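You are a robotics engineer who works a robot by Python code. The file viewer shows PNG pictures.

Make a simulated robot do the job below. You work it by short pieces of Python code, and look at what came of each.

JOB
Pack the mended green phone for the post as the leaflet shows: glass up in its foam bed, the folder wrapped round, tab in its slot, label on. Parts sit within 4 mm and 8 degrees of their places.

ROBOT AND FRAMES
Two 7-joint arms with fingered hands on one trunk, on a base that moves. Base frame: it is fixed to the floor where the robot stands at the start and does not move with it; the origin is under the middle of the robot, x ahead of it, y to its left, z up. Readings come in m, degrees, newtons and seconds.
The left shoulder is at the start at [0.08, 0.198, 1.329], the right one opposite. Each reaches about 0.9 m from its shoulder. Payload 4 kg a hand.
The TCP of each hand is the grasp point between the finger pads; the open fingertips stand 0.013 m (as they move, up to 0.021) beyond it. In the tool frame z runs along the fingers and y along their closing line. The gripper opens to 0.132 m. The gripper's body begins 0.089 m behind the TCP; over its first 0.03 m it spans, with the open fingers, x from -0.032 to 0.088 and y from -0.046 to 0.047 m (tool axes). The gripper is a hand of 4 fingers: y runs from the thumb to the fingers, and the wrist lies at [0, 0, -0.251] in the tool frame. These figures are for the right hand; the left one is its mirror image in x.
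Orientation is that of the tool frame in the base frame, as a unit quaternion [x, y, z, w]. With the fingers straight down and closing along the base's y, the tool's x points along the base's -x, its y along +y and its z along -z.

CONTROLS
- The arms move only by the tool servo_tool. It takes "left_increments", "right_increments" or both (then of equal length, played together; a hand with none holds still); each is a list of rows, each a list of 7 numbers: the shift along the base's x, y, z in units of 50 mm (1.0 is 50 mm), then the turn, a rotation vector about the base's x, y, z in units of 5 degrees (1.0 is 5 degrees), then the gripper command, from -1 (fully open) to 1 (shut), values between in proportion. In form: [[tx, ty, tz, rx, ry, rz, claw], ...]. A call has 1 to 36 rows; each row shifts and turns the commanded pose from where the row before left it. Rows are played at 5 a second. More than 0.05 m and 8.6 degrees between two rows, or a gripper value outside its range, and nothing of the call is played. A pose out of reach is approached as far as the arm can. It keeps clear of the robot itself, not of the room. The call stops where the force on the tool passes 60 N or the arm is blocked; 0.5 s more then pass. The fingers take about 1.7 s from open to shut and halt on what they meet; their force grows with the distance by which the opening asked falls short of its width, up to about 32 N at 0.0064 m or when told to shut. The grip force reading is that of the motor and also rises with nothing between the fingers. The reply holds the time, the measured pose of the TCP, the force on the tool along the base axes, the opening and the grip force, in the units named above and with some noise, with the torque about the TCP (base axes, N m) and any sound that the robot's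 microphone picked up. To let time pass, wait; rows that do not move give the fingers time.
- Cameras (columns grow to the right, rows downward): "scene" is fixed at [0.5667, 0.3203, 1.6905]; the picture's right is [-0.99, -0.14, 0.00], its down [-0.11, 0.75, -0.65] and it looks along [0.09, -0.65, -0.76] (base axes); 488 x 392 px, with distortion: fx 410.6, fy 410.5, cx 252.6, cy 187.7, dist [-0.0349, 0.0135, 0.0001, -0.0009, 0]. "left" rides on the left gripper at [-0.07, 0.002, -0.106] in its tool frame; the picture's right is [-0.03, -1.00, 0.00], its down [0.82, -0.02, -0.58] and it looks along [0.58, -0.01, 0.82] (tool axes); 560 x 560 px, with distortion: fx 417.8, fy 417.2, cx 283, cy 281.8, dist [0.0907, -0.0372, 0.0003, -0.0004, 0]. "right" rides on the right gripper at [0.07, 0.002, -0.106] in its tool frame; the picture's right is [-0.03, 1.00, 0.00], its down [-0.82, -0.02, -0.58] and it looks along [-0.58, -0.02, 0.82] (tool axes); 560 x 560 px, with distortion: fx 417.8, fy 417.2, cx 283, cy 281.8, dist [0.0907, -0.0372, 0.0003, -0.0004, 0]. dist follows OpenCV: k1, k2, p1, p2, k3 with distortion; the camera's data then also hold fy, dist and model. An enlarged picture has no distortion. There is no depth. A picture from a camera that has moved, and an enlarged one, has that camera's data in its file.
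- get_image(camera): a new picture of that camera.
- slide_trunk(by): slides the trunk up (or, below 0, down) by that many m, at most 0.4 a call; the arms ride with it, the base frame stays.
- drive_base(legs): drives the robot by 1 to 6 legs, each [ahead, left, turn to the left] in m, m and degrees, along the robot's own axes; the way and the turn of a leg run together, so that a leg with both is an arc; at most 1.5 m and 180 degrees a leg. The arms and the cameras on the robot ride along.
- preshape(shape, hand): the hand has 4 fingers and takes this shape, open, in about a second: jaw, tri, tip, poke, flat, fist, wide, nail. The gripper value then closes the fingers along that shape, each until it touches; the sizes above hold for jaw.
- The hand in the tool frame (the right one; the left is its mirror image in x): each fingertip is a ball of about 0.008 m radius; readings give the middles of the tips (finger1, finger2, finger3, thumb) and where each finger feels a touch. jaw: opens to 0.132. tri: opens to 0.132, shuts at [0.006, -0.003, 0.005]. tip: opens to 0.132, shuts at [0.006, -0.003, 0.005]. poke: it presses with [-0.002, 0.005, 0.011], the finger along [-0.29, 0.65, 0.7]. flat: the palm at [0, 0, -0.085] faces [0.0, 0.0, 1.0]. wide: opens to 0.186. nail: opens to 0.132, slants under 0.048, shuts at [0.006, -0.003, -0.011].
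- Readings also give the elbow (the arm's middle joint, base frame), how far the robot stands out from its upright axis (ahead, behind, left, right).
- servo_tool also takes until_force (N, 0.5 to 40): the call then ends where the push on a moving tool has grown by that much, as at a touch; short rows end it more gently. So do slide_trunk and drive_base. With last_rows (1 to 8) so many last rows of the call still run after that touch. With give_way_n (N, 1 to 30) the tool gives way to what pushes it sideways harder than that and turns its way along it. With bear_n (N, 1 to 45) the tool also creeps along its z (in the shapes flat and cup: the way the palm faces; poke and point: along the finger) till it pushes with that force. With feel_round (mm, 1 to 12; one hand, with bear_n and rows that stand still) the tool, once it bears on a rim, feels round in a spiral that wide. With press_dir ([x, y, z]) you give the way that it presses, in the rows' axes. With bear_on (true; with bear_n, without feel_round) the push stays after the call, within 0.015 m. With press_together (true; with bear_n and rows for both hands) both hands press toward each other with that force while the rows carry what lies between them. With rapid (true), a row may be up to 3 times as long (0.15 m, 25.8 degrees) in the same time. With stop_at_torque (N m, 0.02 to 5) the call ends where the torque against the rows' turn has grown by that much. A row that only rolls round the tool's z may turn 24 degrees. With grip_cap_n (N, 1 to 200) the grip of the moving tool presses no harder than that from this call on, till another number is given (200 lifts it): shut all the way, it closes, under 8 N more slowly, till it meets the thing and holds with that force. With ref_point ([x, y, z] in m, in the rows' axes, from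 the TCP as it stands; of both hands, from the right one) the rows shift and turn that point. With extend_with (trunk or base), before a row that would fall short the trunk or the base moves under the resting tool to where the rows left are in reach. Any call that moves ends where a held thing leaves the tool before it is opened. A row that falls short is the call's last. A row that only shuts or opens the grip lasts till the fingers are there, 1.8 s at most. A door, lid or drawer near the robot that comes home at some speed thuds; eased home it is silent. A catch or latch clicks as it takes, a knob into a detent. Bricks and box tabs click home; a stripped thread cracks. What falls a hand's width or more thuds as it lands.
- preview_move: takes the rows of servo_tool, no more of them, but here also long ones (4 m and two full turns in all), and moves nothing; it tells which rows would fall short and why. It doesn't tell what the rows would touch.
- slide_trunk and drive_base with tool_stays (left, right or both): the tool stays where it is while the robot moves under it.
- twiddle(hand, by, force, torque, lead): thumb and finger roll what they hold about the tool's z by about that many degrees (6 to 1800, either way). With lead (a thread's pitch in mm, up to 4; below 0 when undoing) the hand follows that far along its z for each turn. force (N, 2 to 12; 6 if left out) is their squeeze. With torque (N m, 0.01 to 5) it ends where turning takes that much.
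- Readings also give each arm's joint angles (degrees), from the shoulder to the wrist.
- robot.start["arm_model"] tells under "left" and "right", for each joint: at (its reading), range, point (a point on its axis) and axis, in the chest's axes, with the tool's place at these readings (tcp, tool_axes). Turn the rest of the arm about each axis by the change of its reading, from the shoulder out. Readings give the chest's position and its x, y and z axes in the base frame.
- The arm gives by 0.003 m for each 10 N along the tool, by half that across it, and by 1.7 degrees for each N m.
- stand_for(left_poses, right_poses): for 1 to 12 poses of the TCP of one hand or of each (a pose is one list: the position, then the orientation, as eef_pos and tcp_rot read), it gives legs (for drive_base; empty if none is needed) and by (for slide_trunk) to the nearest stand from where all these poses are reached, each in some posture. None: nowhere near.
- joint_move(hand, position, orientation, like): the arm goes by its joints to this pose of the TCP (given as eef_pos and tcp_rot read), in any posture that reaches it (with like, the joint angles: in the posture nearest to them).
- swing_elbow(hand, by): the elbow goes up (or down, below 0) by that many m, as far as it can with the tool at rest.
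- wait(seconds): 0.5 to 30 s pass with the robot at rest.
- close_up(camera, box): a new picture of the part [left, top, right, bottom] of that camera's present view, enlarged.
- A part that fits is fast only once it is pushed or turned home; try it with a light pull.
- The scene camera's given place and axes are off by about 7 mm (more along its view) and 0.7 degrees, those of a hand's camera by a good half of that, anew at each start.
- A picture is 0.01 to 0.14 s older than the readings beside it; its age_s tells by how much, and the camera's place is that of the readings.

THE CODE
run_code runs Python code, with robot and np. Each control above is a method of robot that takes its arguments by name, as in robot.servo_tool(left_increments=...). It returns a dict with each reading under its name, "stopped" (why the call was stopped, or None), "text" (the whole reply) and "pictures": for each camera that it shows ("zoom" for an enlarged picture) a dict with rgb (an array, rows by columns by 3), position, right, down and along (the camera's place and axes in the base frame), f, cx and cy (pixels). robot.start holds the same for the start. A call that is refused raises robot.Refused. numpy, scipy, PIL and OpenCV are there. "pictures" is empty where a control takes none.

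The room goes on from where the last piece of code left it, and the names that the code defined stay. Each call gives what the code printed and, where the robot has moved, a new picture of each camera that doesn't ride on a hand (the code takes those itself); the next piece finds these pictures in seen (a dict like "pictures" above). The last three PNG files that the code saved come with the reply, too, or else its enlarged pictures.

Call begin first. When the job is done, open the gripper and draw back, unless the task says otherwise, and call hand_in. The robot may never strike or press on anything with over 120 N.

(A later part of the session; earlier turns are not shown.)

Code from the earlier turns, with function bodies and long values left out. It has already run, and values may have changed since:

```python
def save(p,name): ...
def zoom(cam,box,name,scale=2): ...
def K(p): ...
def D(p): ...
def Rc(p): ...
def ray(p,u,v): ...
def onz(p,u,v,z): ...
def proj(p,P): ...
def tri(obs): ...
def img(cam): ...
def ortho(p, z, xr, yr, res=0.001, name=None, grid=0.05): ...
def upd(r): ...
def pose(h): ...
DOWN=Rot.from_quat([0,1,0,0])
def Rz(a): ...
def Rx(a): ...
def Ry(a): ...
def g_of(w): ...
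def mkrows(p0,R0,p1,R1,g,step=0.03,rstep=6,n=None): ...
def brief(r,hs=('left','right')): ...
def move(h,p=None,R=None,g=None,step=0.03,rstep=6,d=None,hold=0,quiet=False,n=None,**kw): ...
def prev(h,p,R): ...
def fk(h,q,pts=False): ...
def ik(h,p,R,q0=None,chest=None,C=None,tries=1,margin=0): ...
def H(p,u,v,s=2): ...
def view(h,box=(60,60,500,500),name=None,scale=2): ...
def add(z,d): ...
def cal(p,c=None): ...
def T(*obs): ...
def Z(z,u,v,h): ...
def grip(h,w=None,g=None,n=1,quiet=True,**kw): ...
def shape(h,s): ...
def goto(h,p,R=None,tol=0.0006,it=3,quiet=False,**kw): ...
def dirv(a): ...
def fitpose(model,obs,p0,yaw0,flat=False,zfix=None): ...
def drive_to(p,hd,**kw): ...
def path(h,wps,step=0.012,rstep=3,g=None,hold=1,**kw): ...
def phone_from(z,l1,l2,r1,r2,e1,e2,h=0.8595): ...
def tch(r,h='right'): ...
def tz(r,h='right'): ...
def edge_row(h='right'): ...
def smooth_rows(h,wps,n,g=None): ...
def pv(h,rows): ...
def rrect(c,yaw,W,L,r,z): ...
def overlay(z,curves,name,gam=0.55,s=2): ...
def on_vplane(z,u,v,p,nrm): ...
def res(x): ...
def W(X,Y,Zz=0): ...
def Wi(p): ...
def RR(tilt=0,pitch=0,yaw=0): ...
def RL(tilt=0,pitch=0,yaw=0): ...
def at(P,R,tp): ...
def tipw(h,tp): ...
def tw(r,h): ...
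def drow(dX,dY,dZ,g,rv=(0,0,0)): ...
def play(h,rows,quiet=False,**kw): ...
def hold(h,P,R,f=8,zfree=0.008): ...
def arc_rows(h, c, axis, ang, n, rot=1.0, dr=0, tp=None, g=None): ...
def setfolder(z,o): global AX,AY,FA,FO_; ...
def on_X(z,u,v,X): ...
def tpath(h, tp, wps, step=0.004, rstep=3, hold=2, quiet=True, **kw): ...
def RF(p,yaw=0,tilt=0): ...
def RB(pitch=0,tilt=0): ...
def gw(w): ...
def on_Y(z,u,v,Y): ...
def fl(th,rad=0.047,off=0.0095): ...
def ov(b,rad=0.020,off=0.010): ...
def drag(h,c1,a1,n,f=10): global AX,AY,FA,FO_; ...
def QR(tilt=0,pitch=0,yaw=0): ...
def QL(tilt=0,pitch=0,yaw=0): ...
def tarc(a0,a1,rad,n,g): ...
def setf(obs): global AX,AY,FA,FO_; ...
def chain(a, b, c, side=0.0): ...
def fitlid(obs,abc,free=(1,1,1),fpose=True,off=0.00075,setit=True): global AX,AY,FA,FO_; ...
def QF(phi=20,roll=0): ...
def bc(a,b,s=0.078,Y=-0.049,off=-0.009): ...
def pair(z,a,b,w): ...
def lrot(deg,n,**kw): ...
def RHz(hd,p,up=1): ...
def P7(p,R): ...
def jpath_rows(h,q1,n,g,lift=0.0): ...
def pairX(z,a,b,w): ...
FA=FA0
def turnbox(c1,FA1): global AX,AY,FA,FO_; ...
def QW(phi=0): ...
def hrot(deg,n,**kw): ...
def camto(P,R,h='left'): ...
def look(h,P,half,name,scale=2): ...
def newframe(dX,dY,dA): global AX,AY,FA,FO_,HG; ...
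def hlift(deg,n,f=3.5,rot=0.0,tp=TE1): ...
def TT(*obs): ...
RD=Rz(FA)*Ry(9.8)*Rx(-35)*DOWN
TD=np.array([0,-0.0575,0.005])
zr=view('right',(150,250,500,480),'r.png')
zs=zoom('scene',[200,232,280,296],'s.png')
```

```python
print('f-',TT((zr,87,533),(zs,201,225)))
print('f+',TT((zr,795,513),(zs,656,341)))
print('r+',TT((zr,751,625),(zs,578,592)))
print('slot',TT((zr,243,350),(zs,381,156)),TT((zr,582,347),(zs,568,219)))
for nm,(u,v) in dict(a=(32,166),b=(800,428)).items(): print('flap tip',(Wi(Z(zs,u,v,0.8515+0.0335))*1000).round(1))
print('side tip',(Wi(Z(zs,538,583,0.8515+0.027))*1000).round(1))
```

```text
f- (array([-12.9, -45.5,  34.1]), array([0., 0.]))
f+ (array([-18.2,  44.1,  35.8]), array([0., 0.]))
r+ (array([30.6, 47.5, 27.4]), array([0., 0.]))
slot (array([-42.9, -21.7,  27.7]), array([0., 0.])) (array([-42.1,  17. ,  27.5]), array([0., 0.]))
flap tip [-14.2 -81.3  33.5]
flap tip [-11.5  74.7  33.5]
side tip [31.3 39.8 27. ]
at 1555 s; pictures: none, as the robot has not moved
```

```python
RD1=Rz(FA+3)*Ry(8)*Rx(-35)*DOWN;RD2=Rz(FA-2.5)*Ry(7)*Rx(-35)*DOWN
r=tpath('left',TD,[((0.0075,0.050,0.050),RD1),((0.0075,0.037,0.046),RD1)],step=0.004)
r=goto('left',at(W(0.0075,0.036,0.043),RD1,TD),RD1,quiet=True,it=2,step=0.003);tw(r,'left')
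r=tpath('left',TD,[((0.0070,0.037,0.0385),RD1),((0.0060,0.040,0.0348),RD1),((0.0035,0.047,0.0343),RD2)],step=0.001,rstep=0.7)
zr=view('right',(150,250,500,480),'r.png');zs=zoom('scene',[200,232,280,296],'s.png');zs['hand']='scene'
```

```text
tips [[8.8, 131.2, -23.0], [-26.8, 129.2, -17.6], [-11.6, 34.4, 48.9], [23.4, 37.6, 43.1]]
  touch [None, None, None, None] F [0.47, 0.1, 0.1]
  tips [[11.7, 129.3, -24.8], [-23.9, 127.2, -19.8], [-9.2, 32.0, 46.3], [25.9, 35.3, 40.7]]
  touch [None, None, None, None] F [0.0, 1.2, -0.3]
  tips [[16.5, 141.6, -34.4], [-19.2, 143.0, -30.0], [-15.1, 47.5, 37.2], [20.2, 47.3, 32.2]]
  touch [None, None, None, [20.3, 46.8, 25.1]] F [0.45, -0.26, 1.67]
at 1565 s; pictures: scene, r.png, s.png
```

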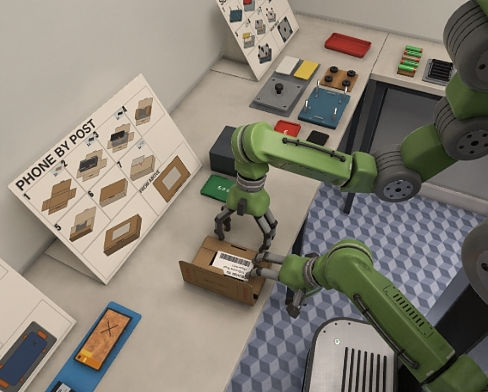

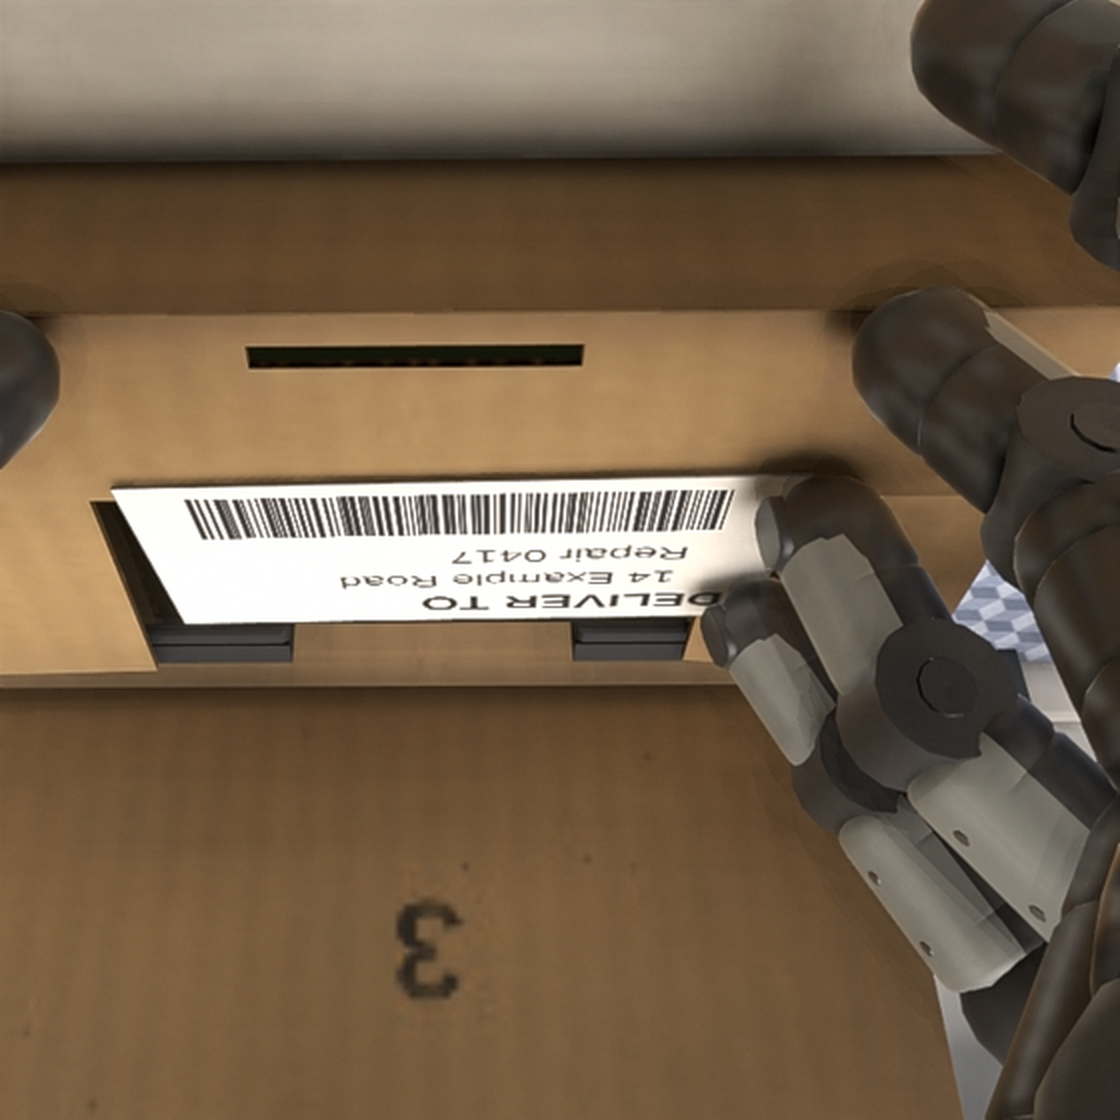

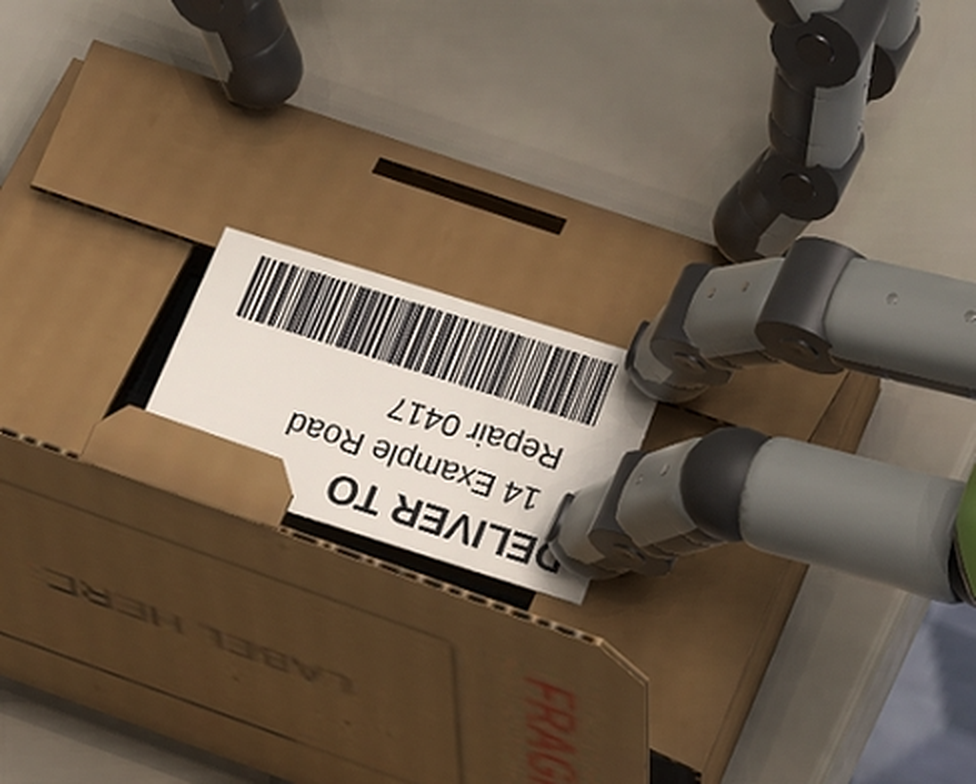

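```python
r=tpath('left',TD,[((0.0045,0.047,0.044),RD2)],step=0.001)
r=tpath('left',TD,[((0.006,0.060,0.075),RD2),((0.008,0.075,0.10),RD2)],step=0.006)
zr=view('right',(150,250,500,480),'r.png');zs=zoom('scene',[200,232,280,296],'s.png');zs['hand']='scene'
```

```text
tips [[17.9, 141.6, -24.3], [-17.8, 143.0, -19.6], [-13.2, 46.7, 46.3], [22.0, 46.5, 41.2]]
  touch [None, None, None, None] F [0.12, -0.15, 0.13]
  tips [[23.1, 170.1, 30.6], [-12.6, 171.4, 34.8], [-8.7, 75.8, 101.7], [26.6, 75.6, 97.0]]
  touch [None, None, None, None] F [-0.25, 0.48, 0.09]
at 1571 s; pictures: scene, r.png, s.png
```

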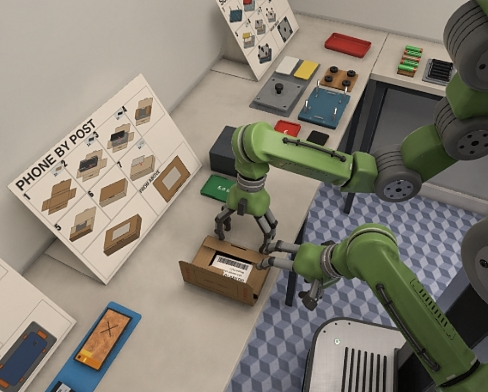

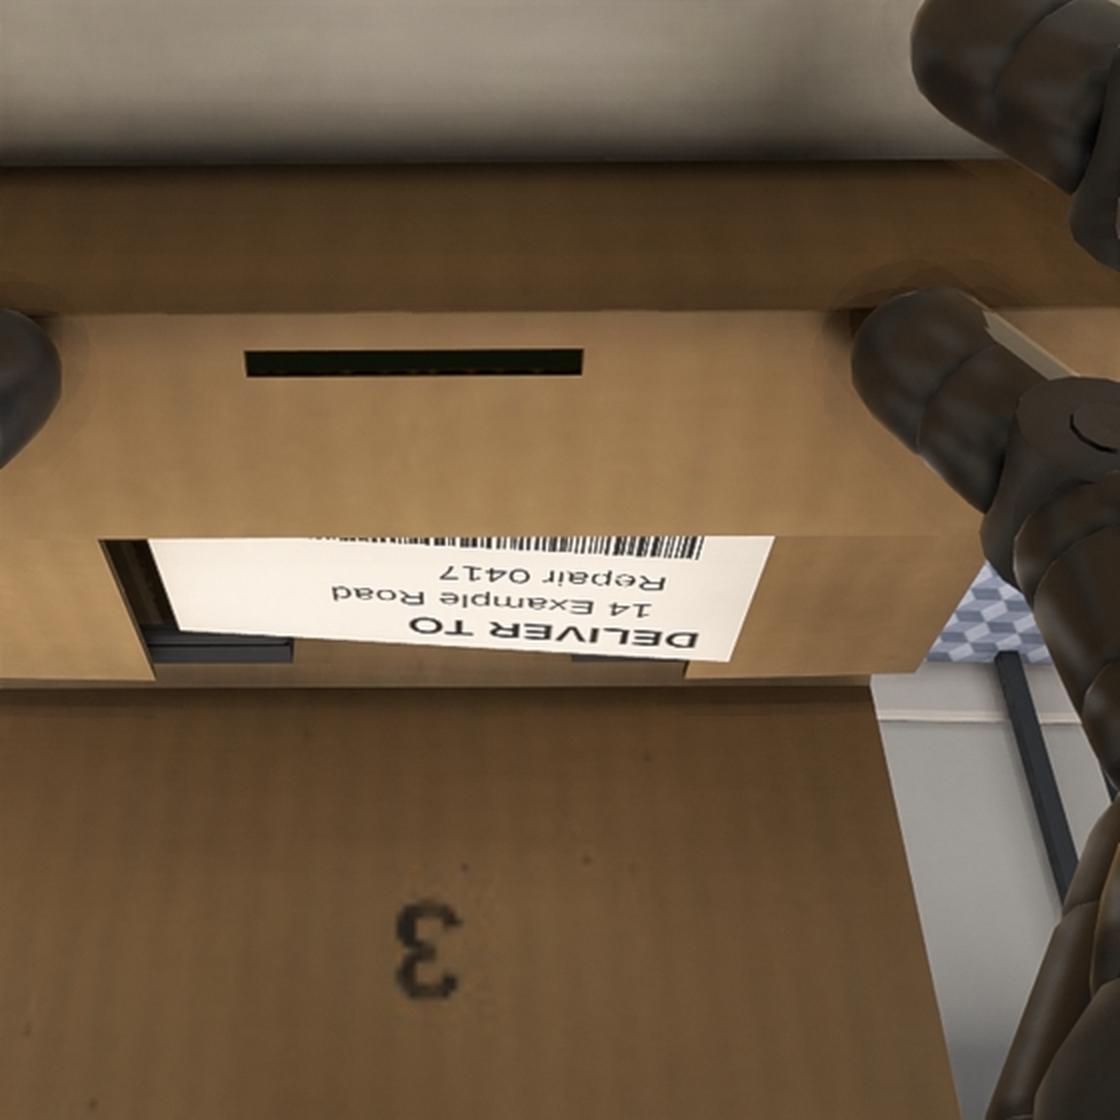

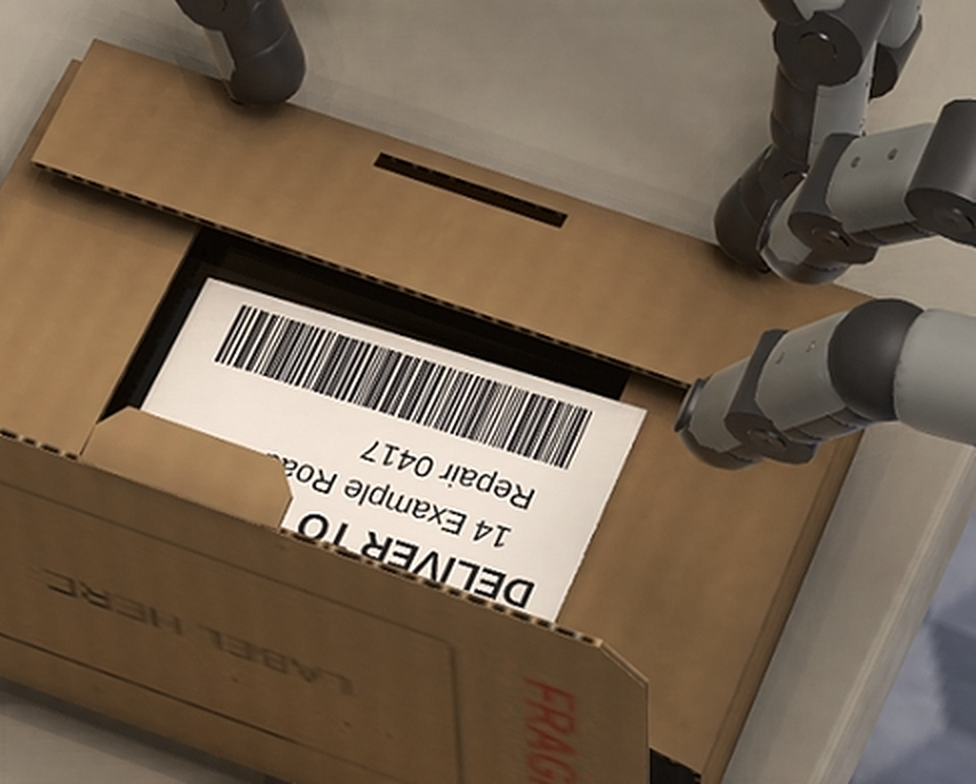

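```python
RD=Rz(FA)*Rx(-35)*DOWN
r=tpath('left',TD,[((0.012,0.045,0.075),RD)],step=0.008)
zl=view('left',(240,100,560,420),'l.png');zr=view('right',(150,250,500,480),'r.png')
```

```text
tips [[29.3, 137.2, 10.3], [-6.7, 136.9, 10.4], [-6.3, 41.2, 77.3], [29.3, 42.7, 76.7]]
  touch [None, None, None, None] F [0.21, 0.29, -0.44]
at 1573 s; pictures: scene, l.png, r.png
```

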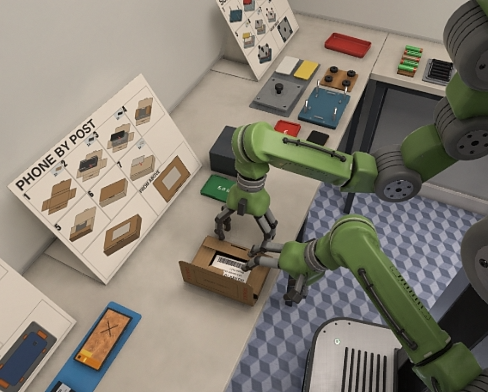

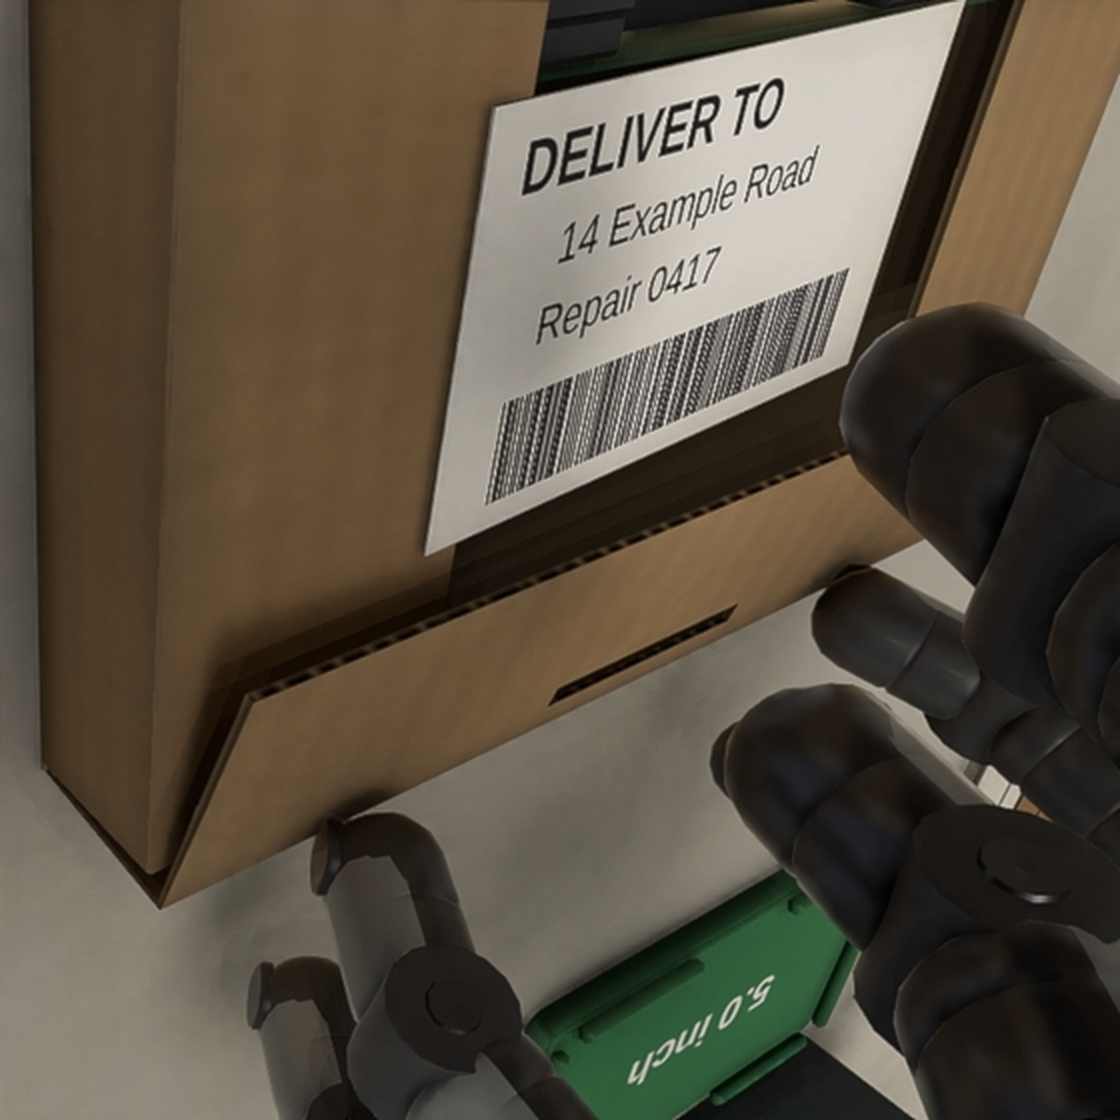

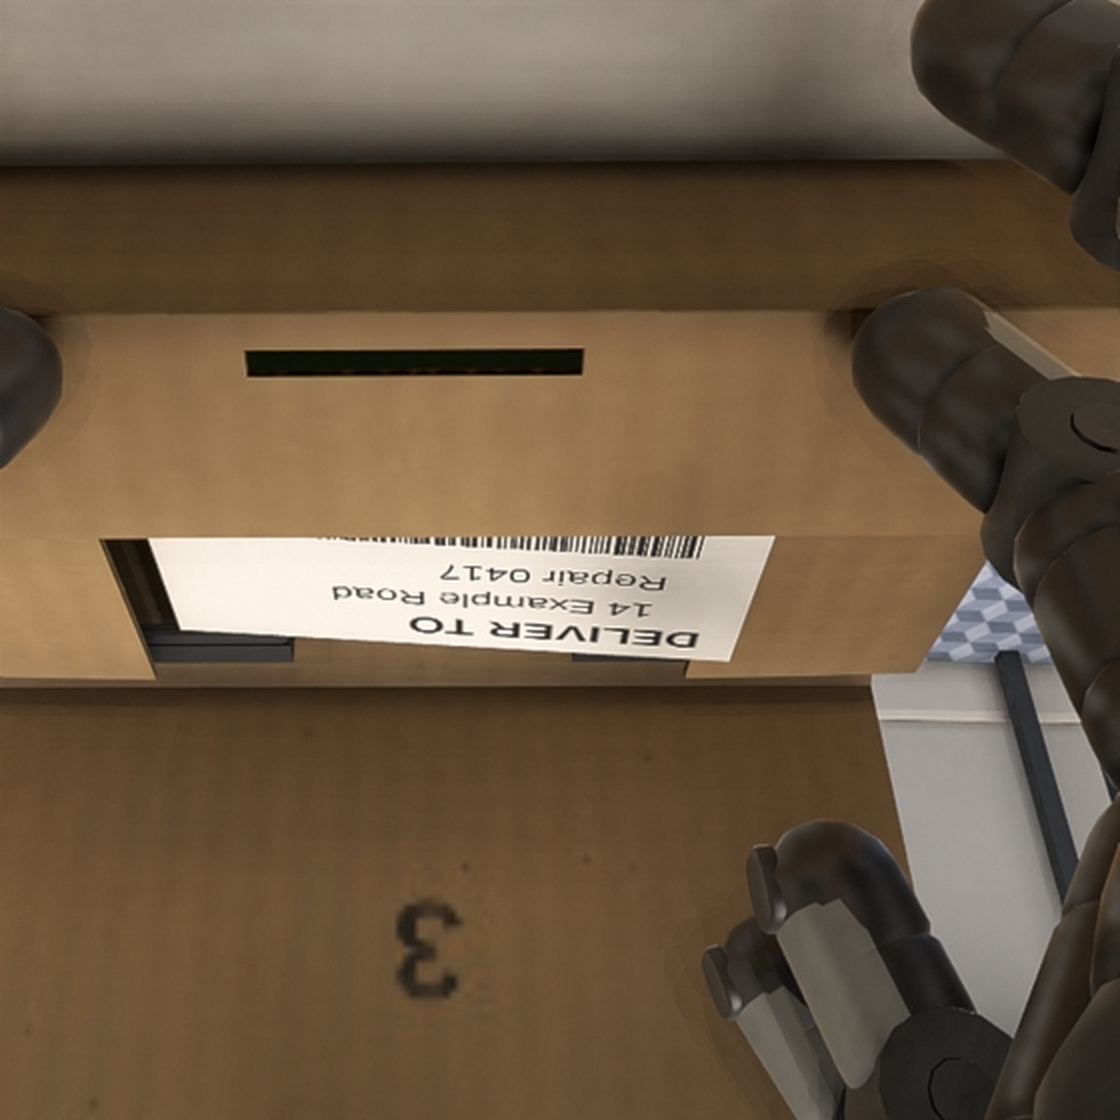

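```python
print('r+',TT((zl,494,105),(zr,729,661)))
print('r-',TT((zl,966,-2),(zr,177,630)))
print('f+',TT((zl,426,556),(zs,647,409)))
print('f-',TT((zl,850,362),(zs,208,278)))
print('near tip @ rear edge',TT((zl,535,95),(zr,690,659)))
print('near tip @ front edge',TT((zl,455,544),(zs,622,402)))
print('flap tip',TT((zl,248,694),(zs,799,423)))
```

```text
r+ (array([40.2, 45.6, 26.6]), array([0., 0.]))
r- (array([ 39.9, -44.6,  20.3]), array([0., 0.]))
f+ (array([-9.6, 45.7, 26.6]), array([0., 0.]))
f- (array([ -9.9, -43.9,  20.7]), array([0., 0.]))
near tip @ rear edge (array([40.2, 39.5, 26.1]), array([0., 0.]))
near tip @ front edge (array([-9.7, 40.8, 26.2]), array([0., 0.]))
flap tip (array([-14.3,  74.1,  31.2]), array([0., 0.]))
at 1573 s; pictures: none, as the robot has not moved
```

```python
r=grip('left',0.112,n=2);TD=np.array([0,-0.0635,0.005]);print(r['left_fingertips'])
r=tpath('left',TD,[((0.016,0.030,0.050),RD),((0.016,0.018,0.040),RD)],step=0.005,until_force=2)
r=goto('left',at(W(0.016,0.018,0.036),RD,TD),RD,quiet=True,it=2,step=0.003);tw(r,'left')
r=tpath('left',TD,[((0.016,0.023,0.0315),RD),((0.016,0.039,0.0326),RD)],step=0.004,hold=1)
r=tpath('left',TD,[((0.016,0.042,0.042),RD)],step=0.003,hold=1)
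zl=view('left',(240,100,560,420),'l.png');zr=view('right',(150,250,500,480),'r.png')
```

```text
[[-0.0173, 0.0643, 0.0047], [0.0191, 0.0627, 0.0054], [0.0183, -0.0651, 0.005], [-0.0182, -0.0642, 0.0052]]
  tips [[33.3, 125.5, -34.4], [-3.1, 123.8, -34.1], [-2.2, 19.2, 39.5], [34.3, 19.9, 38.8]]
  touch [None, None, None, None] F [-0.05, -0.05, 0.29]
  tips [[35.1, 121.5, -35.8], [-1.3, 119.8, -35.5], [-0.3, 15.3, 38.1], [36.1, 15.9, 37.4]]
  touch [None, None, None, None] F [0.4, -0.1, -0.6]
  tips [[32.1, 144.2, -40.2], [-4.3, 142.5, -39.9], [-3.4, 37.9, 33.7], [33.1, 38.6, 33.0]]
  touch [None, None, None, None] F [0.3, 0.2, 1.1]
  tips [[32.2, 146.1, -31.5], [-4.2, 144.3, -31.1], [-3.2, 39.8, 42.4], [33.3, 40.5, 41.7]]
  touch [None, None, None, None] F [0.2, -0.4, 0.0]
at 1584 s; pictures: scene, l.png, r.png
```

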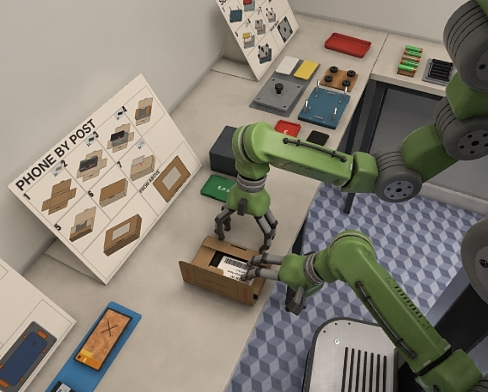

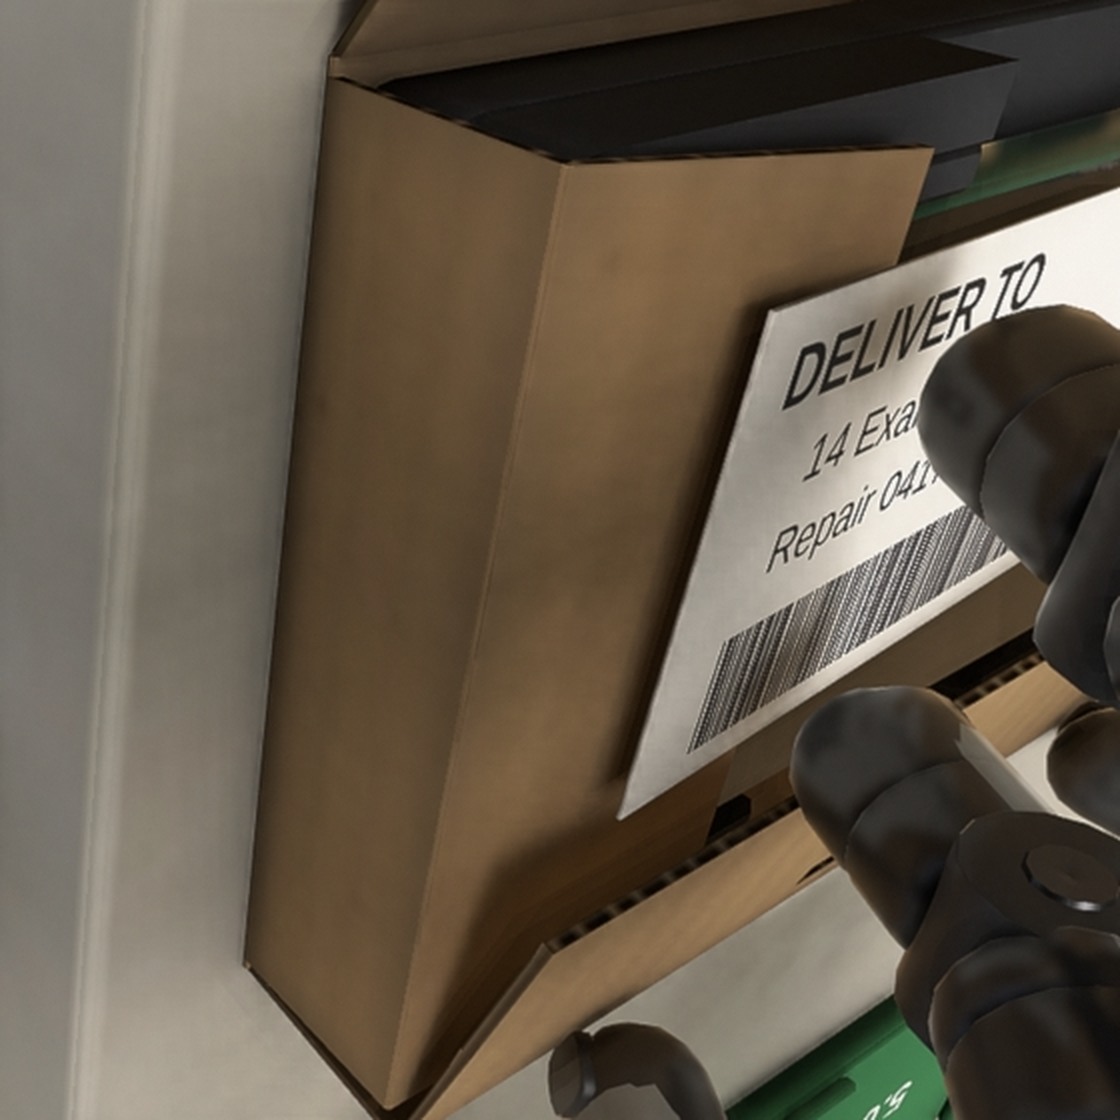

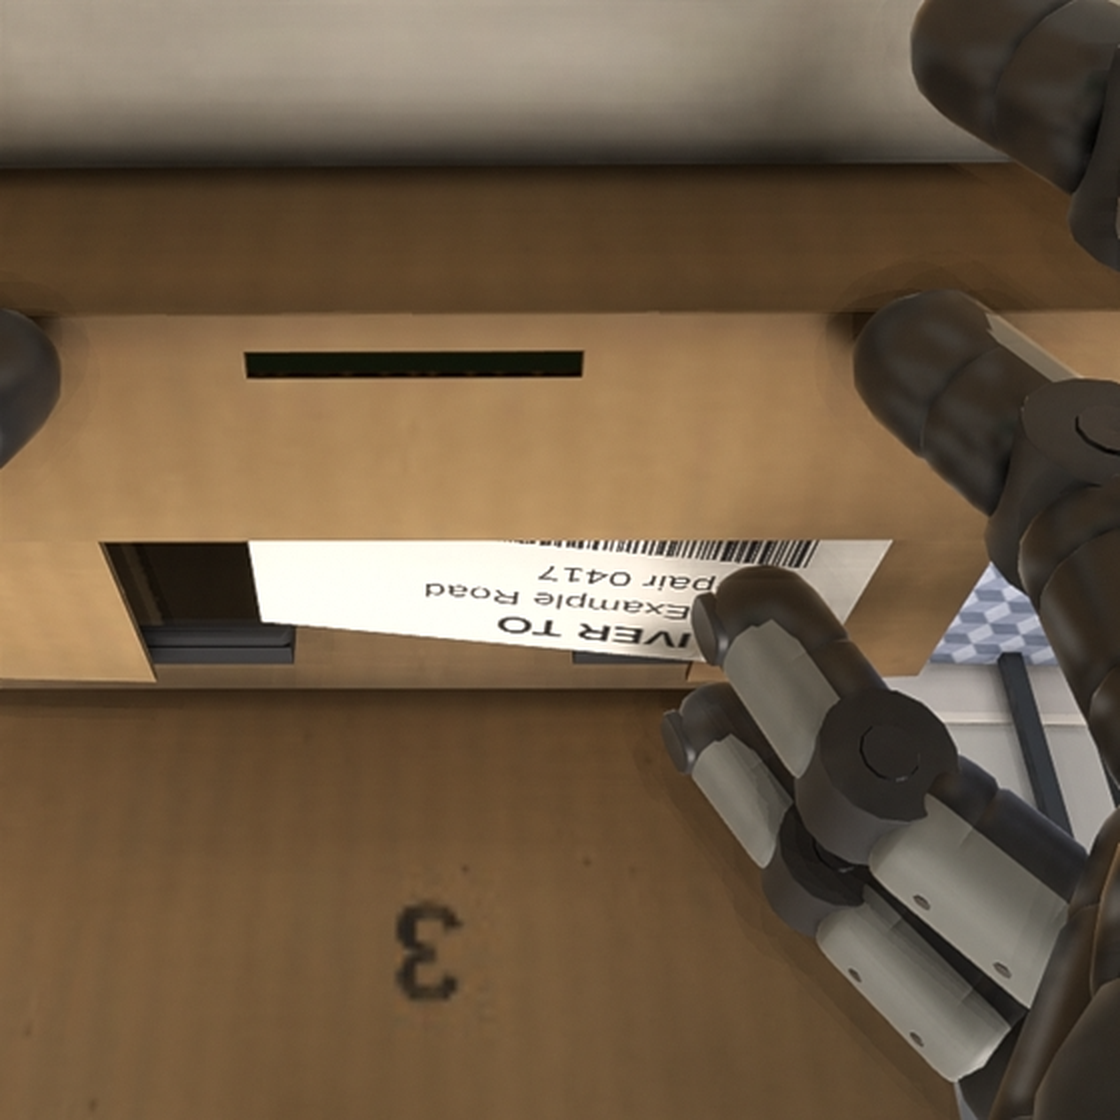

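```python
def stroke(X,Y0,Y1,Za,Zb,R=None):
    R=R or RD
    r=tpath('left',TD,[((X,Y0-0.004,Za+0.009),R)],step=0.006,hold=1)
    r=goto('left',at(W(X,Y0-0.004,Za+0.005),R,TD),R,quiet=True,it=1,step=0.003)
    r=tpath('left',TD,[((X,Y0,Za),R),((X,Y1,Zb),R)],step=0.004,hold=1)
    r=tpath('left',TD,[((X,Y1+0.001,Zb+0.010),R)],step=0.002,hold=1)
stroke(0.015,0.023,0.040,0.0315,0.0326)
zl=view('left',(240,100,560,420),'l.png');zr=view('right',(150,250,500,480),'r.png')
```

```text
tips [[32.2, 123.6, -33.0], [-4.2, 122.2, -32.7], [-4.4, 18.3, 41.6], [32.1, 18.6, 41.0]]
  touch [None, None, None, None] F [-0.4, 0.3, 0.8]
  tips [[31.3, 145.2, -39.6], [-5.1, 143.5, -39.1], [-4.0, 39.8, 35.6], [32.5, 40.4, 34.7]]
  touch [None, None, None, None] F [-0.5, -0.4, 0.3]
  tips [[33.2, 147.1, -32.1], [-3.2, 145.4, -31.7], [-2.6, 40.7, 41.5], [33.9, 41.3, 40.9]]
  touch [None, None, None, None] F [-0.1, -0.5, -0.9]
at 1590 s; pictures: scene, l.png, r.png
```

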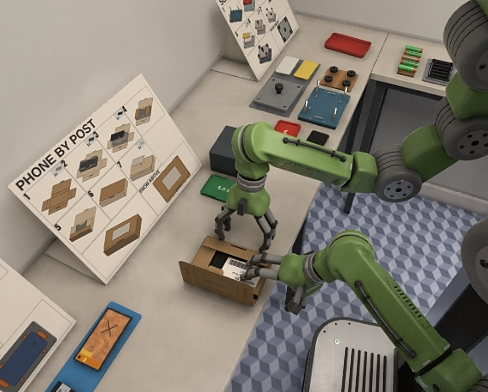

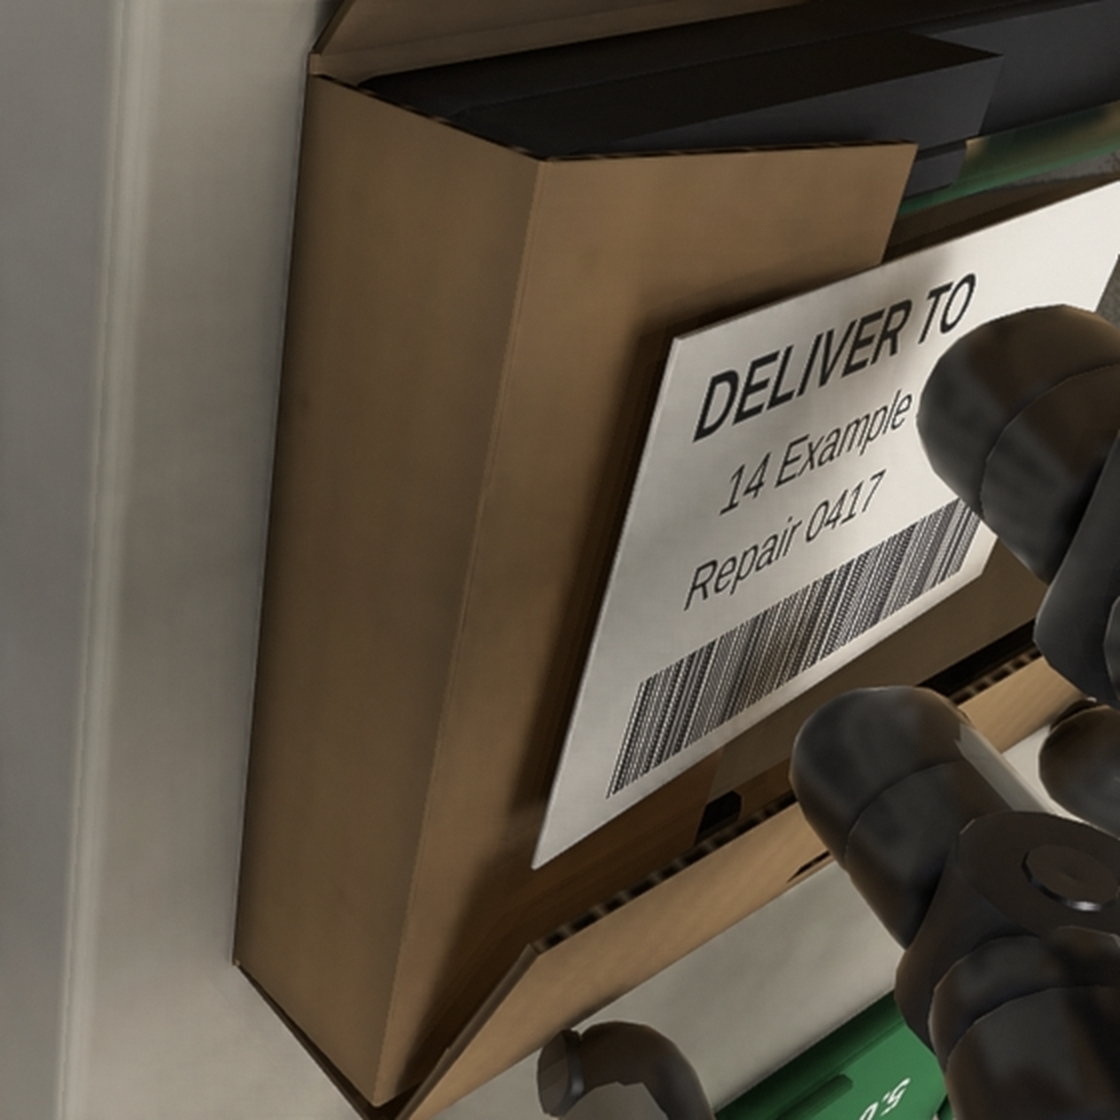

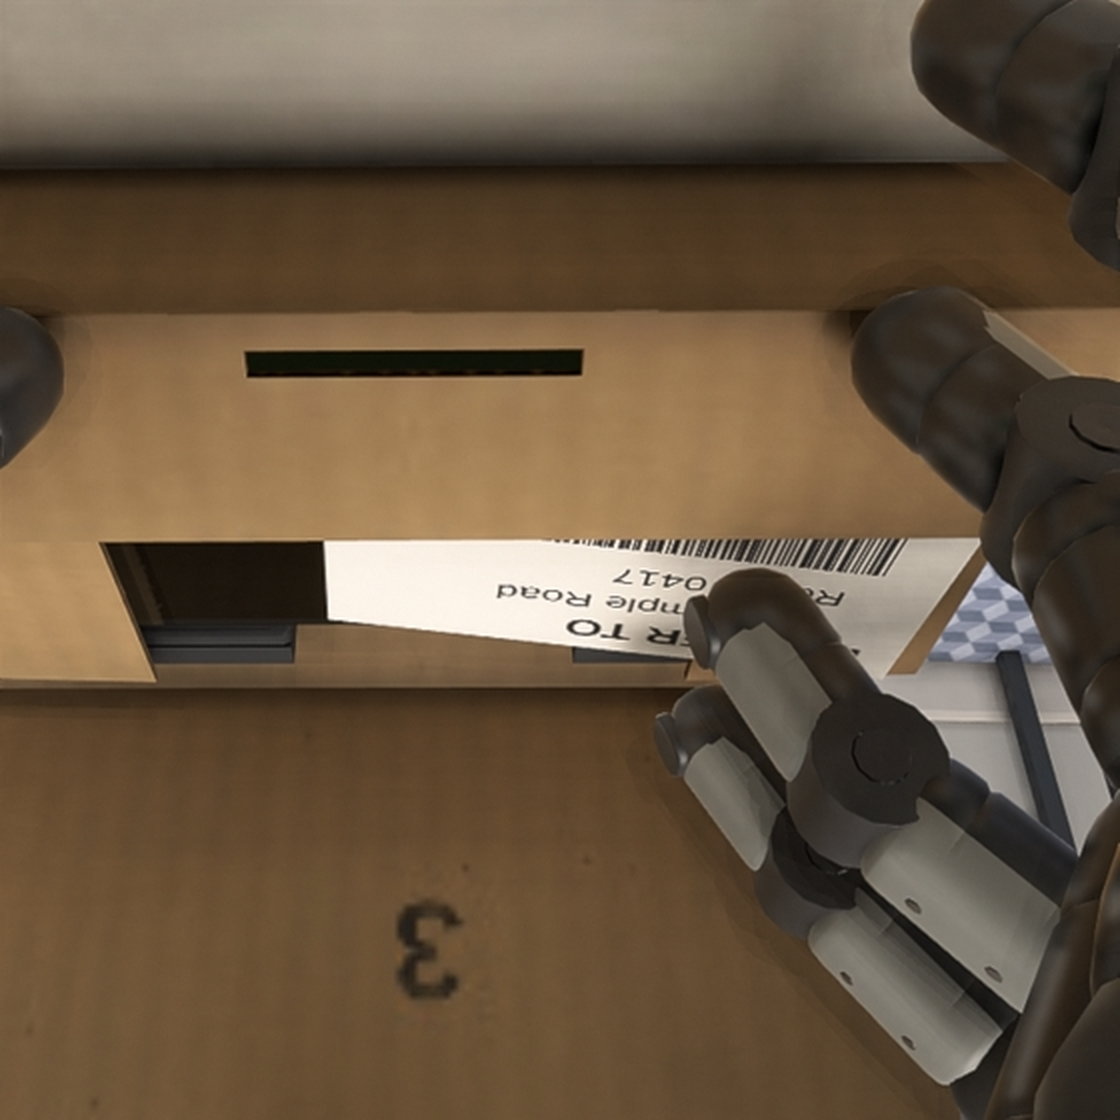

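```python
def stroke(X0,X1,Y0,Y1,Za,Zb,R=None):
    R=R or RD
    r=tpath('left',TD,[((X0,Y0-0.004,Za+0.009),R)],step=0.006,hold=1)
    r=goto('left',at(W(X0,Y0-0.004,Za+0.005),R,TD),R,quiet=True,it=1,step=0.003)
    r=tpath('left',TD,[((X0,Y0,Za),R),((X1,Y1,Zb),R)],step=0.004,hold=1)
    r=tpath('left',TD,[((X1,Y1+0.001,Zb+0.010),R)],step=0.002,hold=1)
stroke(0.014,0.016,0.038,0.055,0.0325,0.0325)
zl=view('left',(200,100,560,460),'l.png');zs=zoom('scene',[210,232,290,296],'s.png');zs['hand']='scene'
```

```text
tips [[30.9, 136.7, -30.3], [-5.5, 135.0, -29.9], [-4.9, 30.3, 43.3], [31.6, 30.9, 42.7]]
  touch [None, None, None, None] F [0.1, 0.0, 0.8]
  tips [[32.9, 161.6, -41.7], [-3.5, 159.9, -41.3], [-2.7, 55.4, 32.2], [33.8, 56.0, 31.5]]
  touch [None, None, [-2.9, 55.7, 24.5], None] F [1.0, 0.2, 1.1]
  tips [[32.4, 160.4, -30.3], [-4.0, 158.8, -30.0], [-3.6, 54.0, 43.2], [32.9, 54.6, 42.6]]
  touch [None, None, None, None] F [-0.6, 0.0, -0.3]
at 1597 s; pictures: scene, l.png, s.png
```

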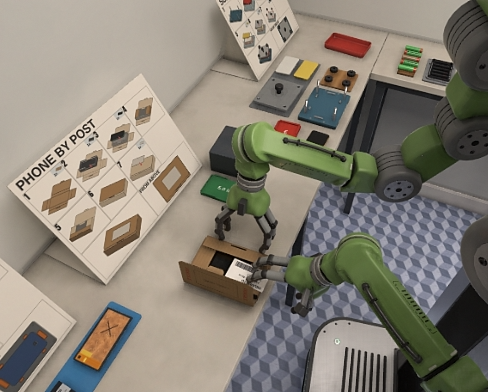

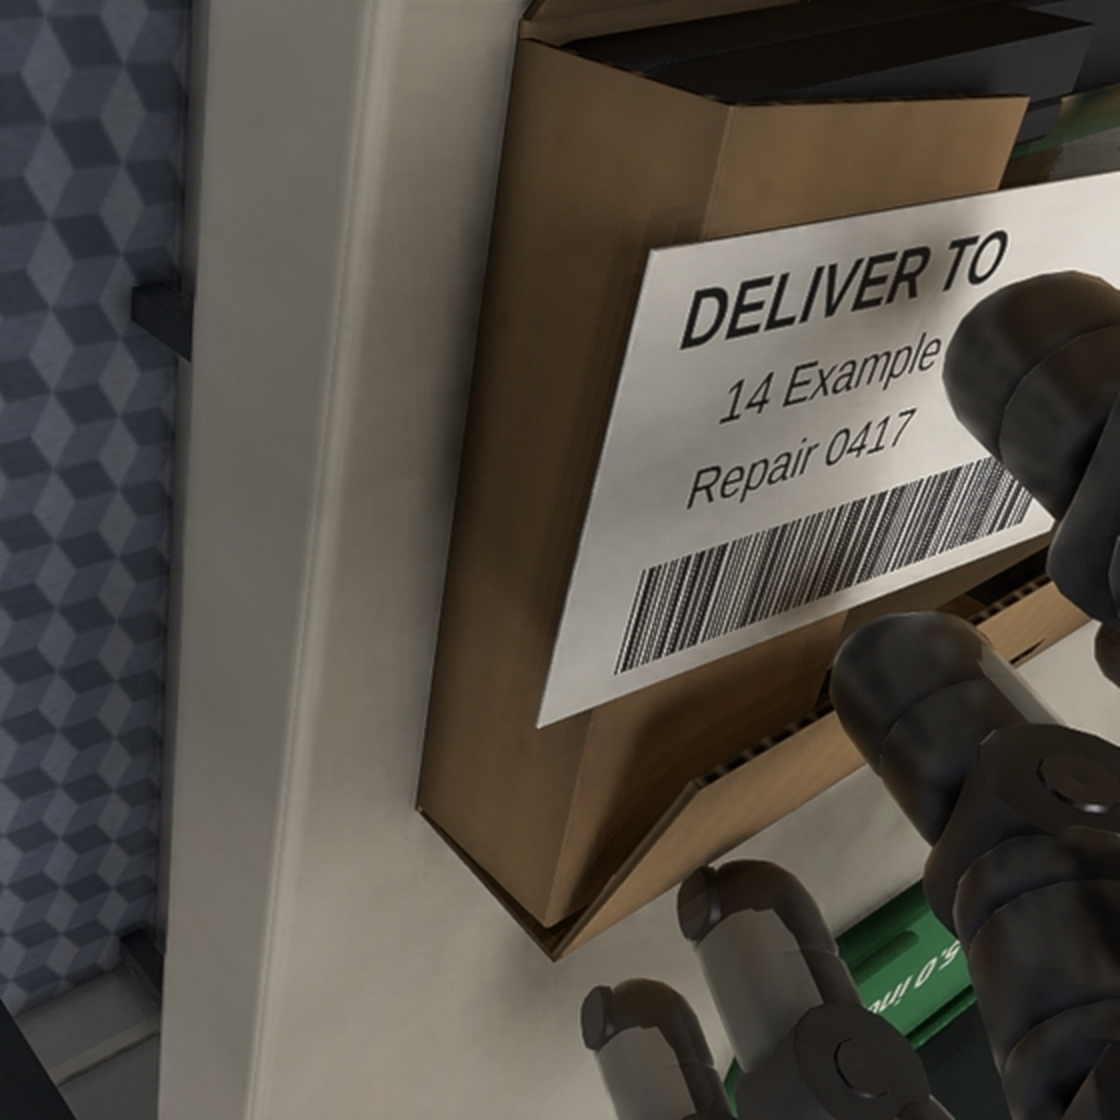

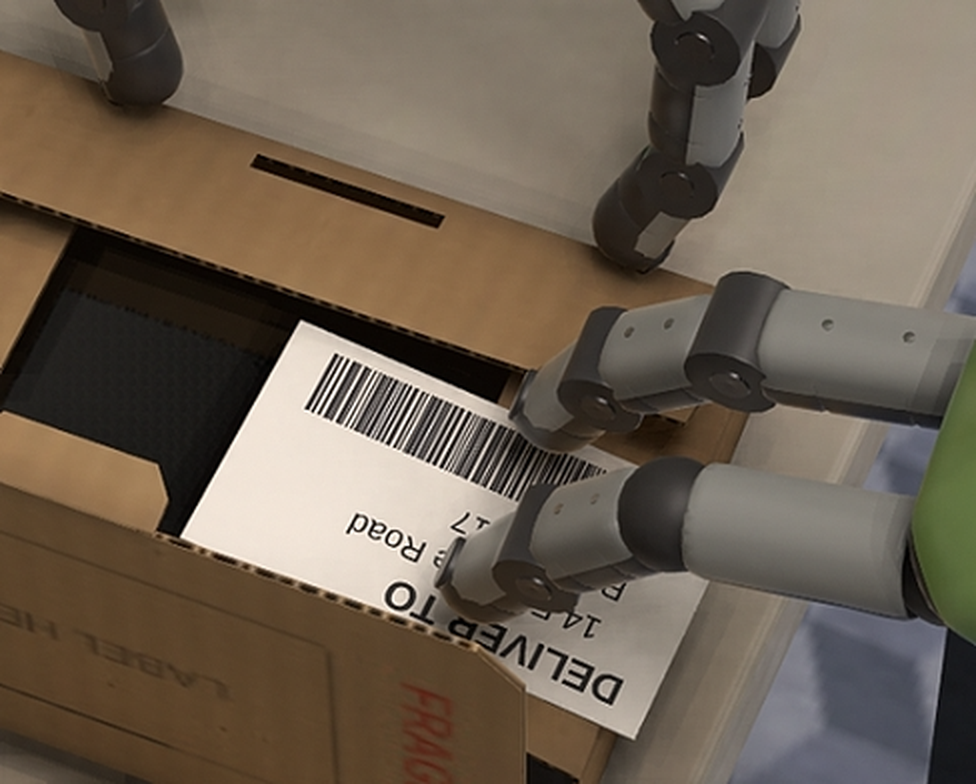

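```python
stroke(0.016,0.016,0.047,0.061,0.0325,0.0322)
r=tpath('left',TD,[((0.016,0.065,0.06),RD)],step=0.005,hold=1)
zl=view('left',(200,100,560,460),'l.png');zs=zoom('scene',[215,232,295,296],'s.png');zs['hand']='scene'
```

```text
tips [[34.5, 146.7, -30.0], [-1.9, 145.1, -29.7], [-1.6, 40.8, 44.1], [34.9, 41.3, 43.5]]
  touch [None, None, None, None] F [0.1, 0.3, 0.1]
  tips [[32.4, 165.6, -42.0], [-4.0, 164.1, -41.4], [-3.4, 59.9, 32.5], [33.1, 60.3, 31.6]]
  touch [None, None, None, [33.1, 60.4, 24.8]] F [0.9, 0.1, 0.9]
  tips [[33.0, 166.9, -30.1], [-3.4, 165.1, -29.8], [-2.3, 60.5, 43.6], [33.8, 60.8, 42.5]]
  touch [None, None, None, None] F [0.1, 0.7, 0.0]
  tips [[33.7, 171.6, -13.3], [-2.7, 169.8, -13.0], [-1.6, 65.1, 60.4], [34.5, 65.4, 59.3]]
  touch [None, None, None, None] F [-0.4, -0.4, -0.4]
at 1605 s; pictures: scene, l.png, s.png
```

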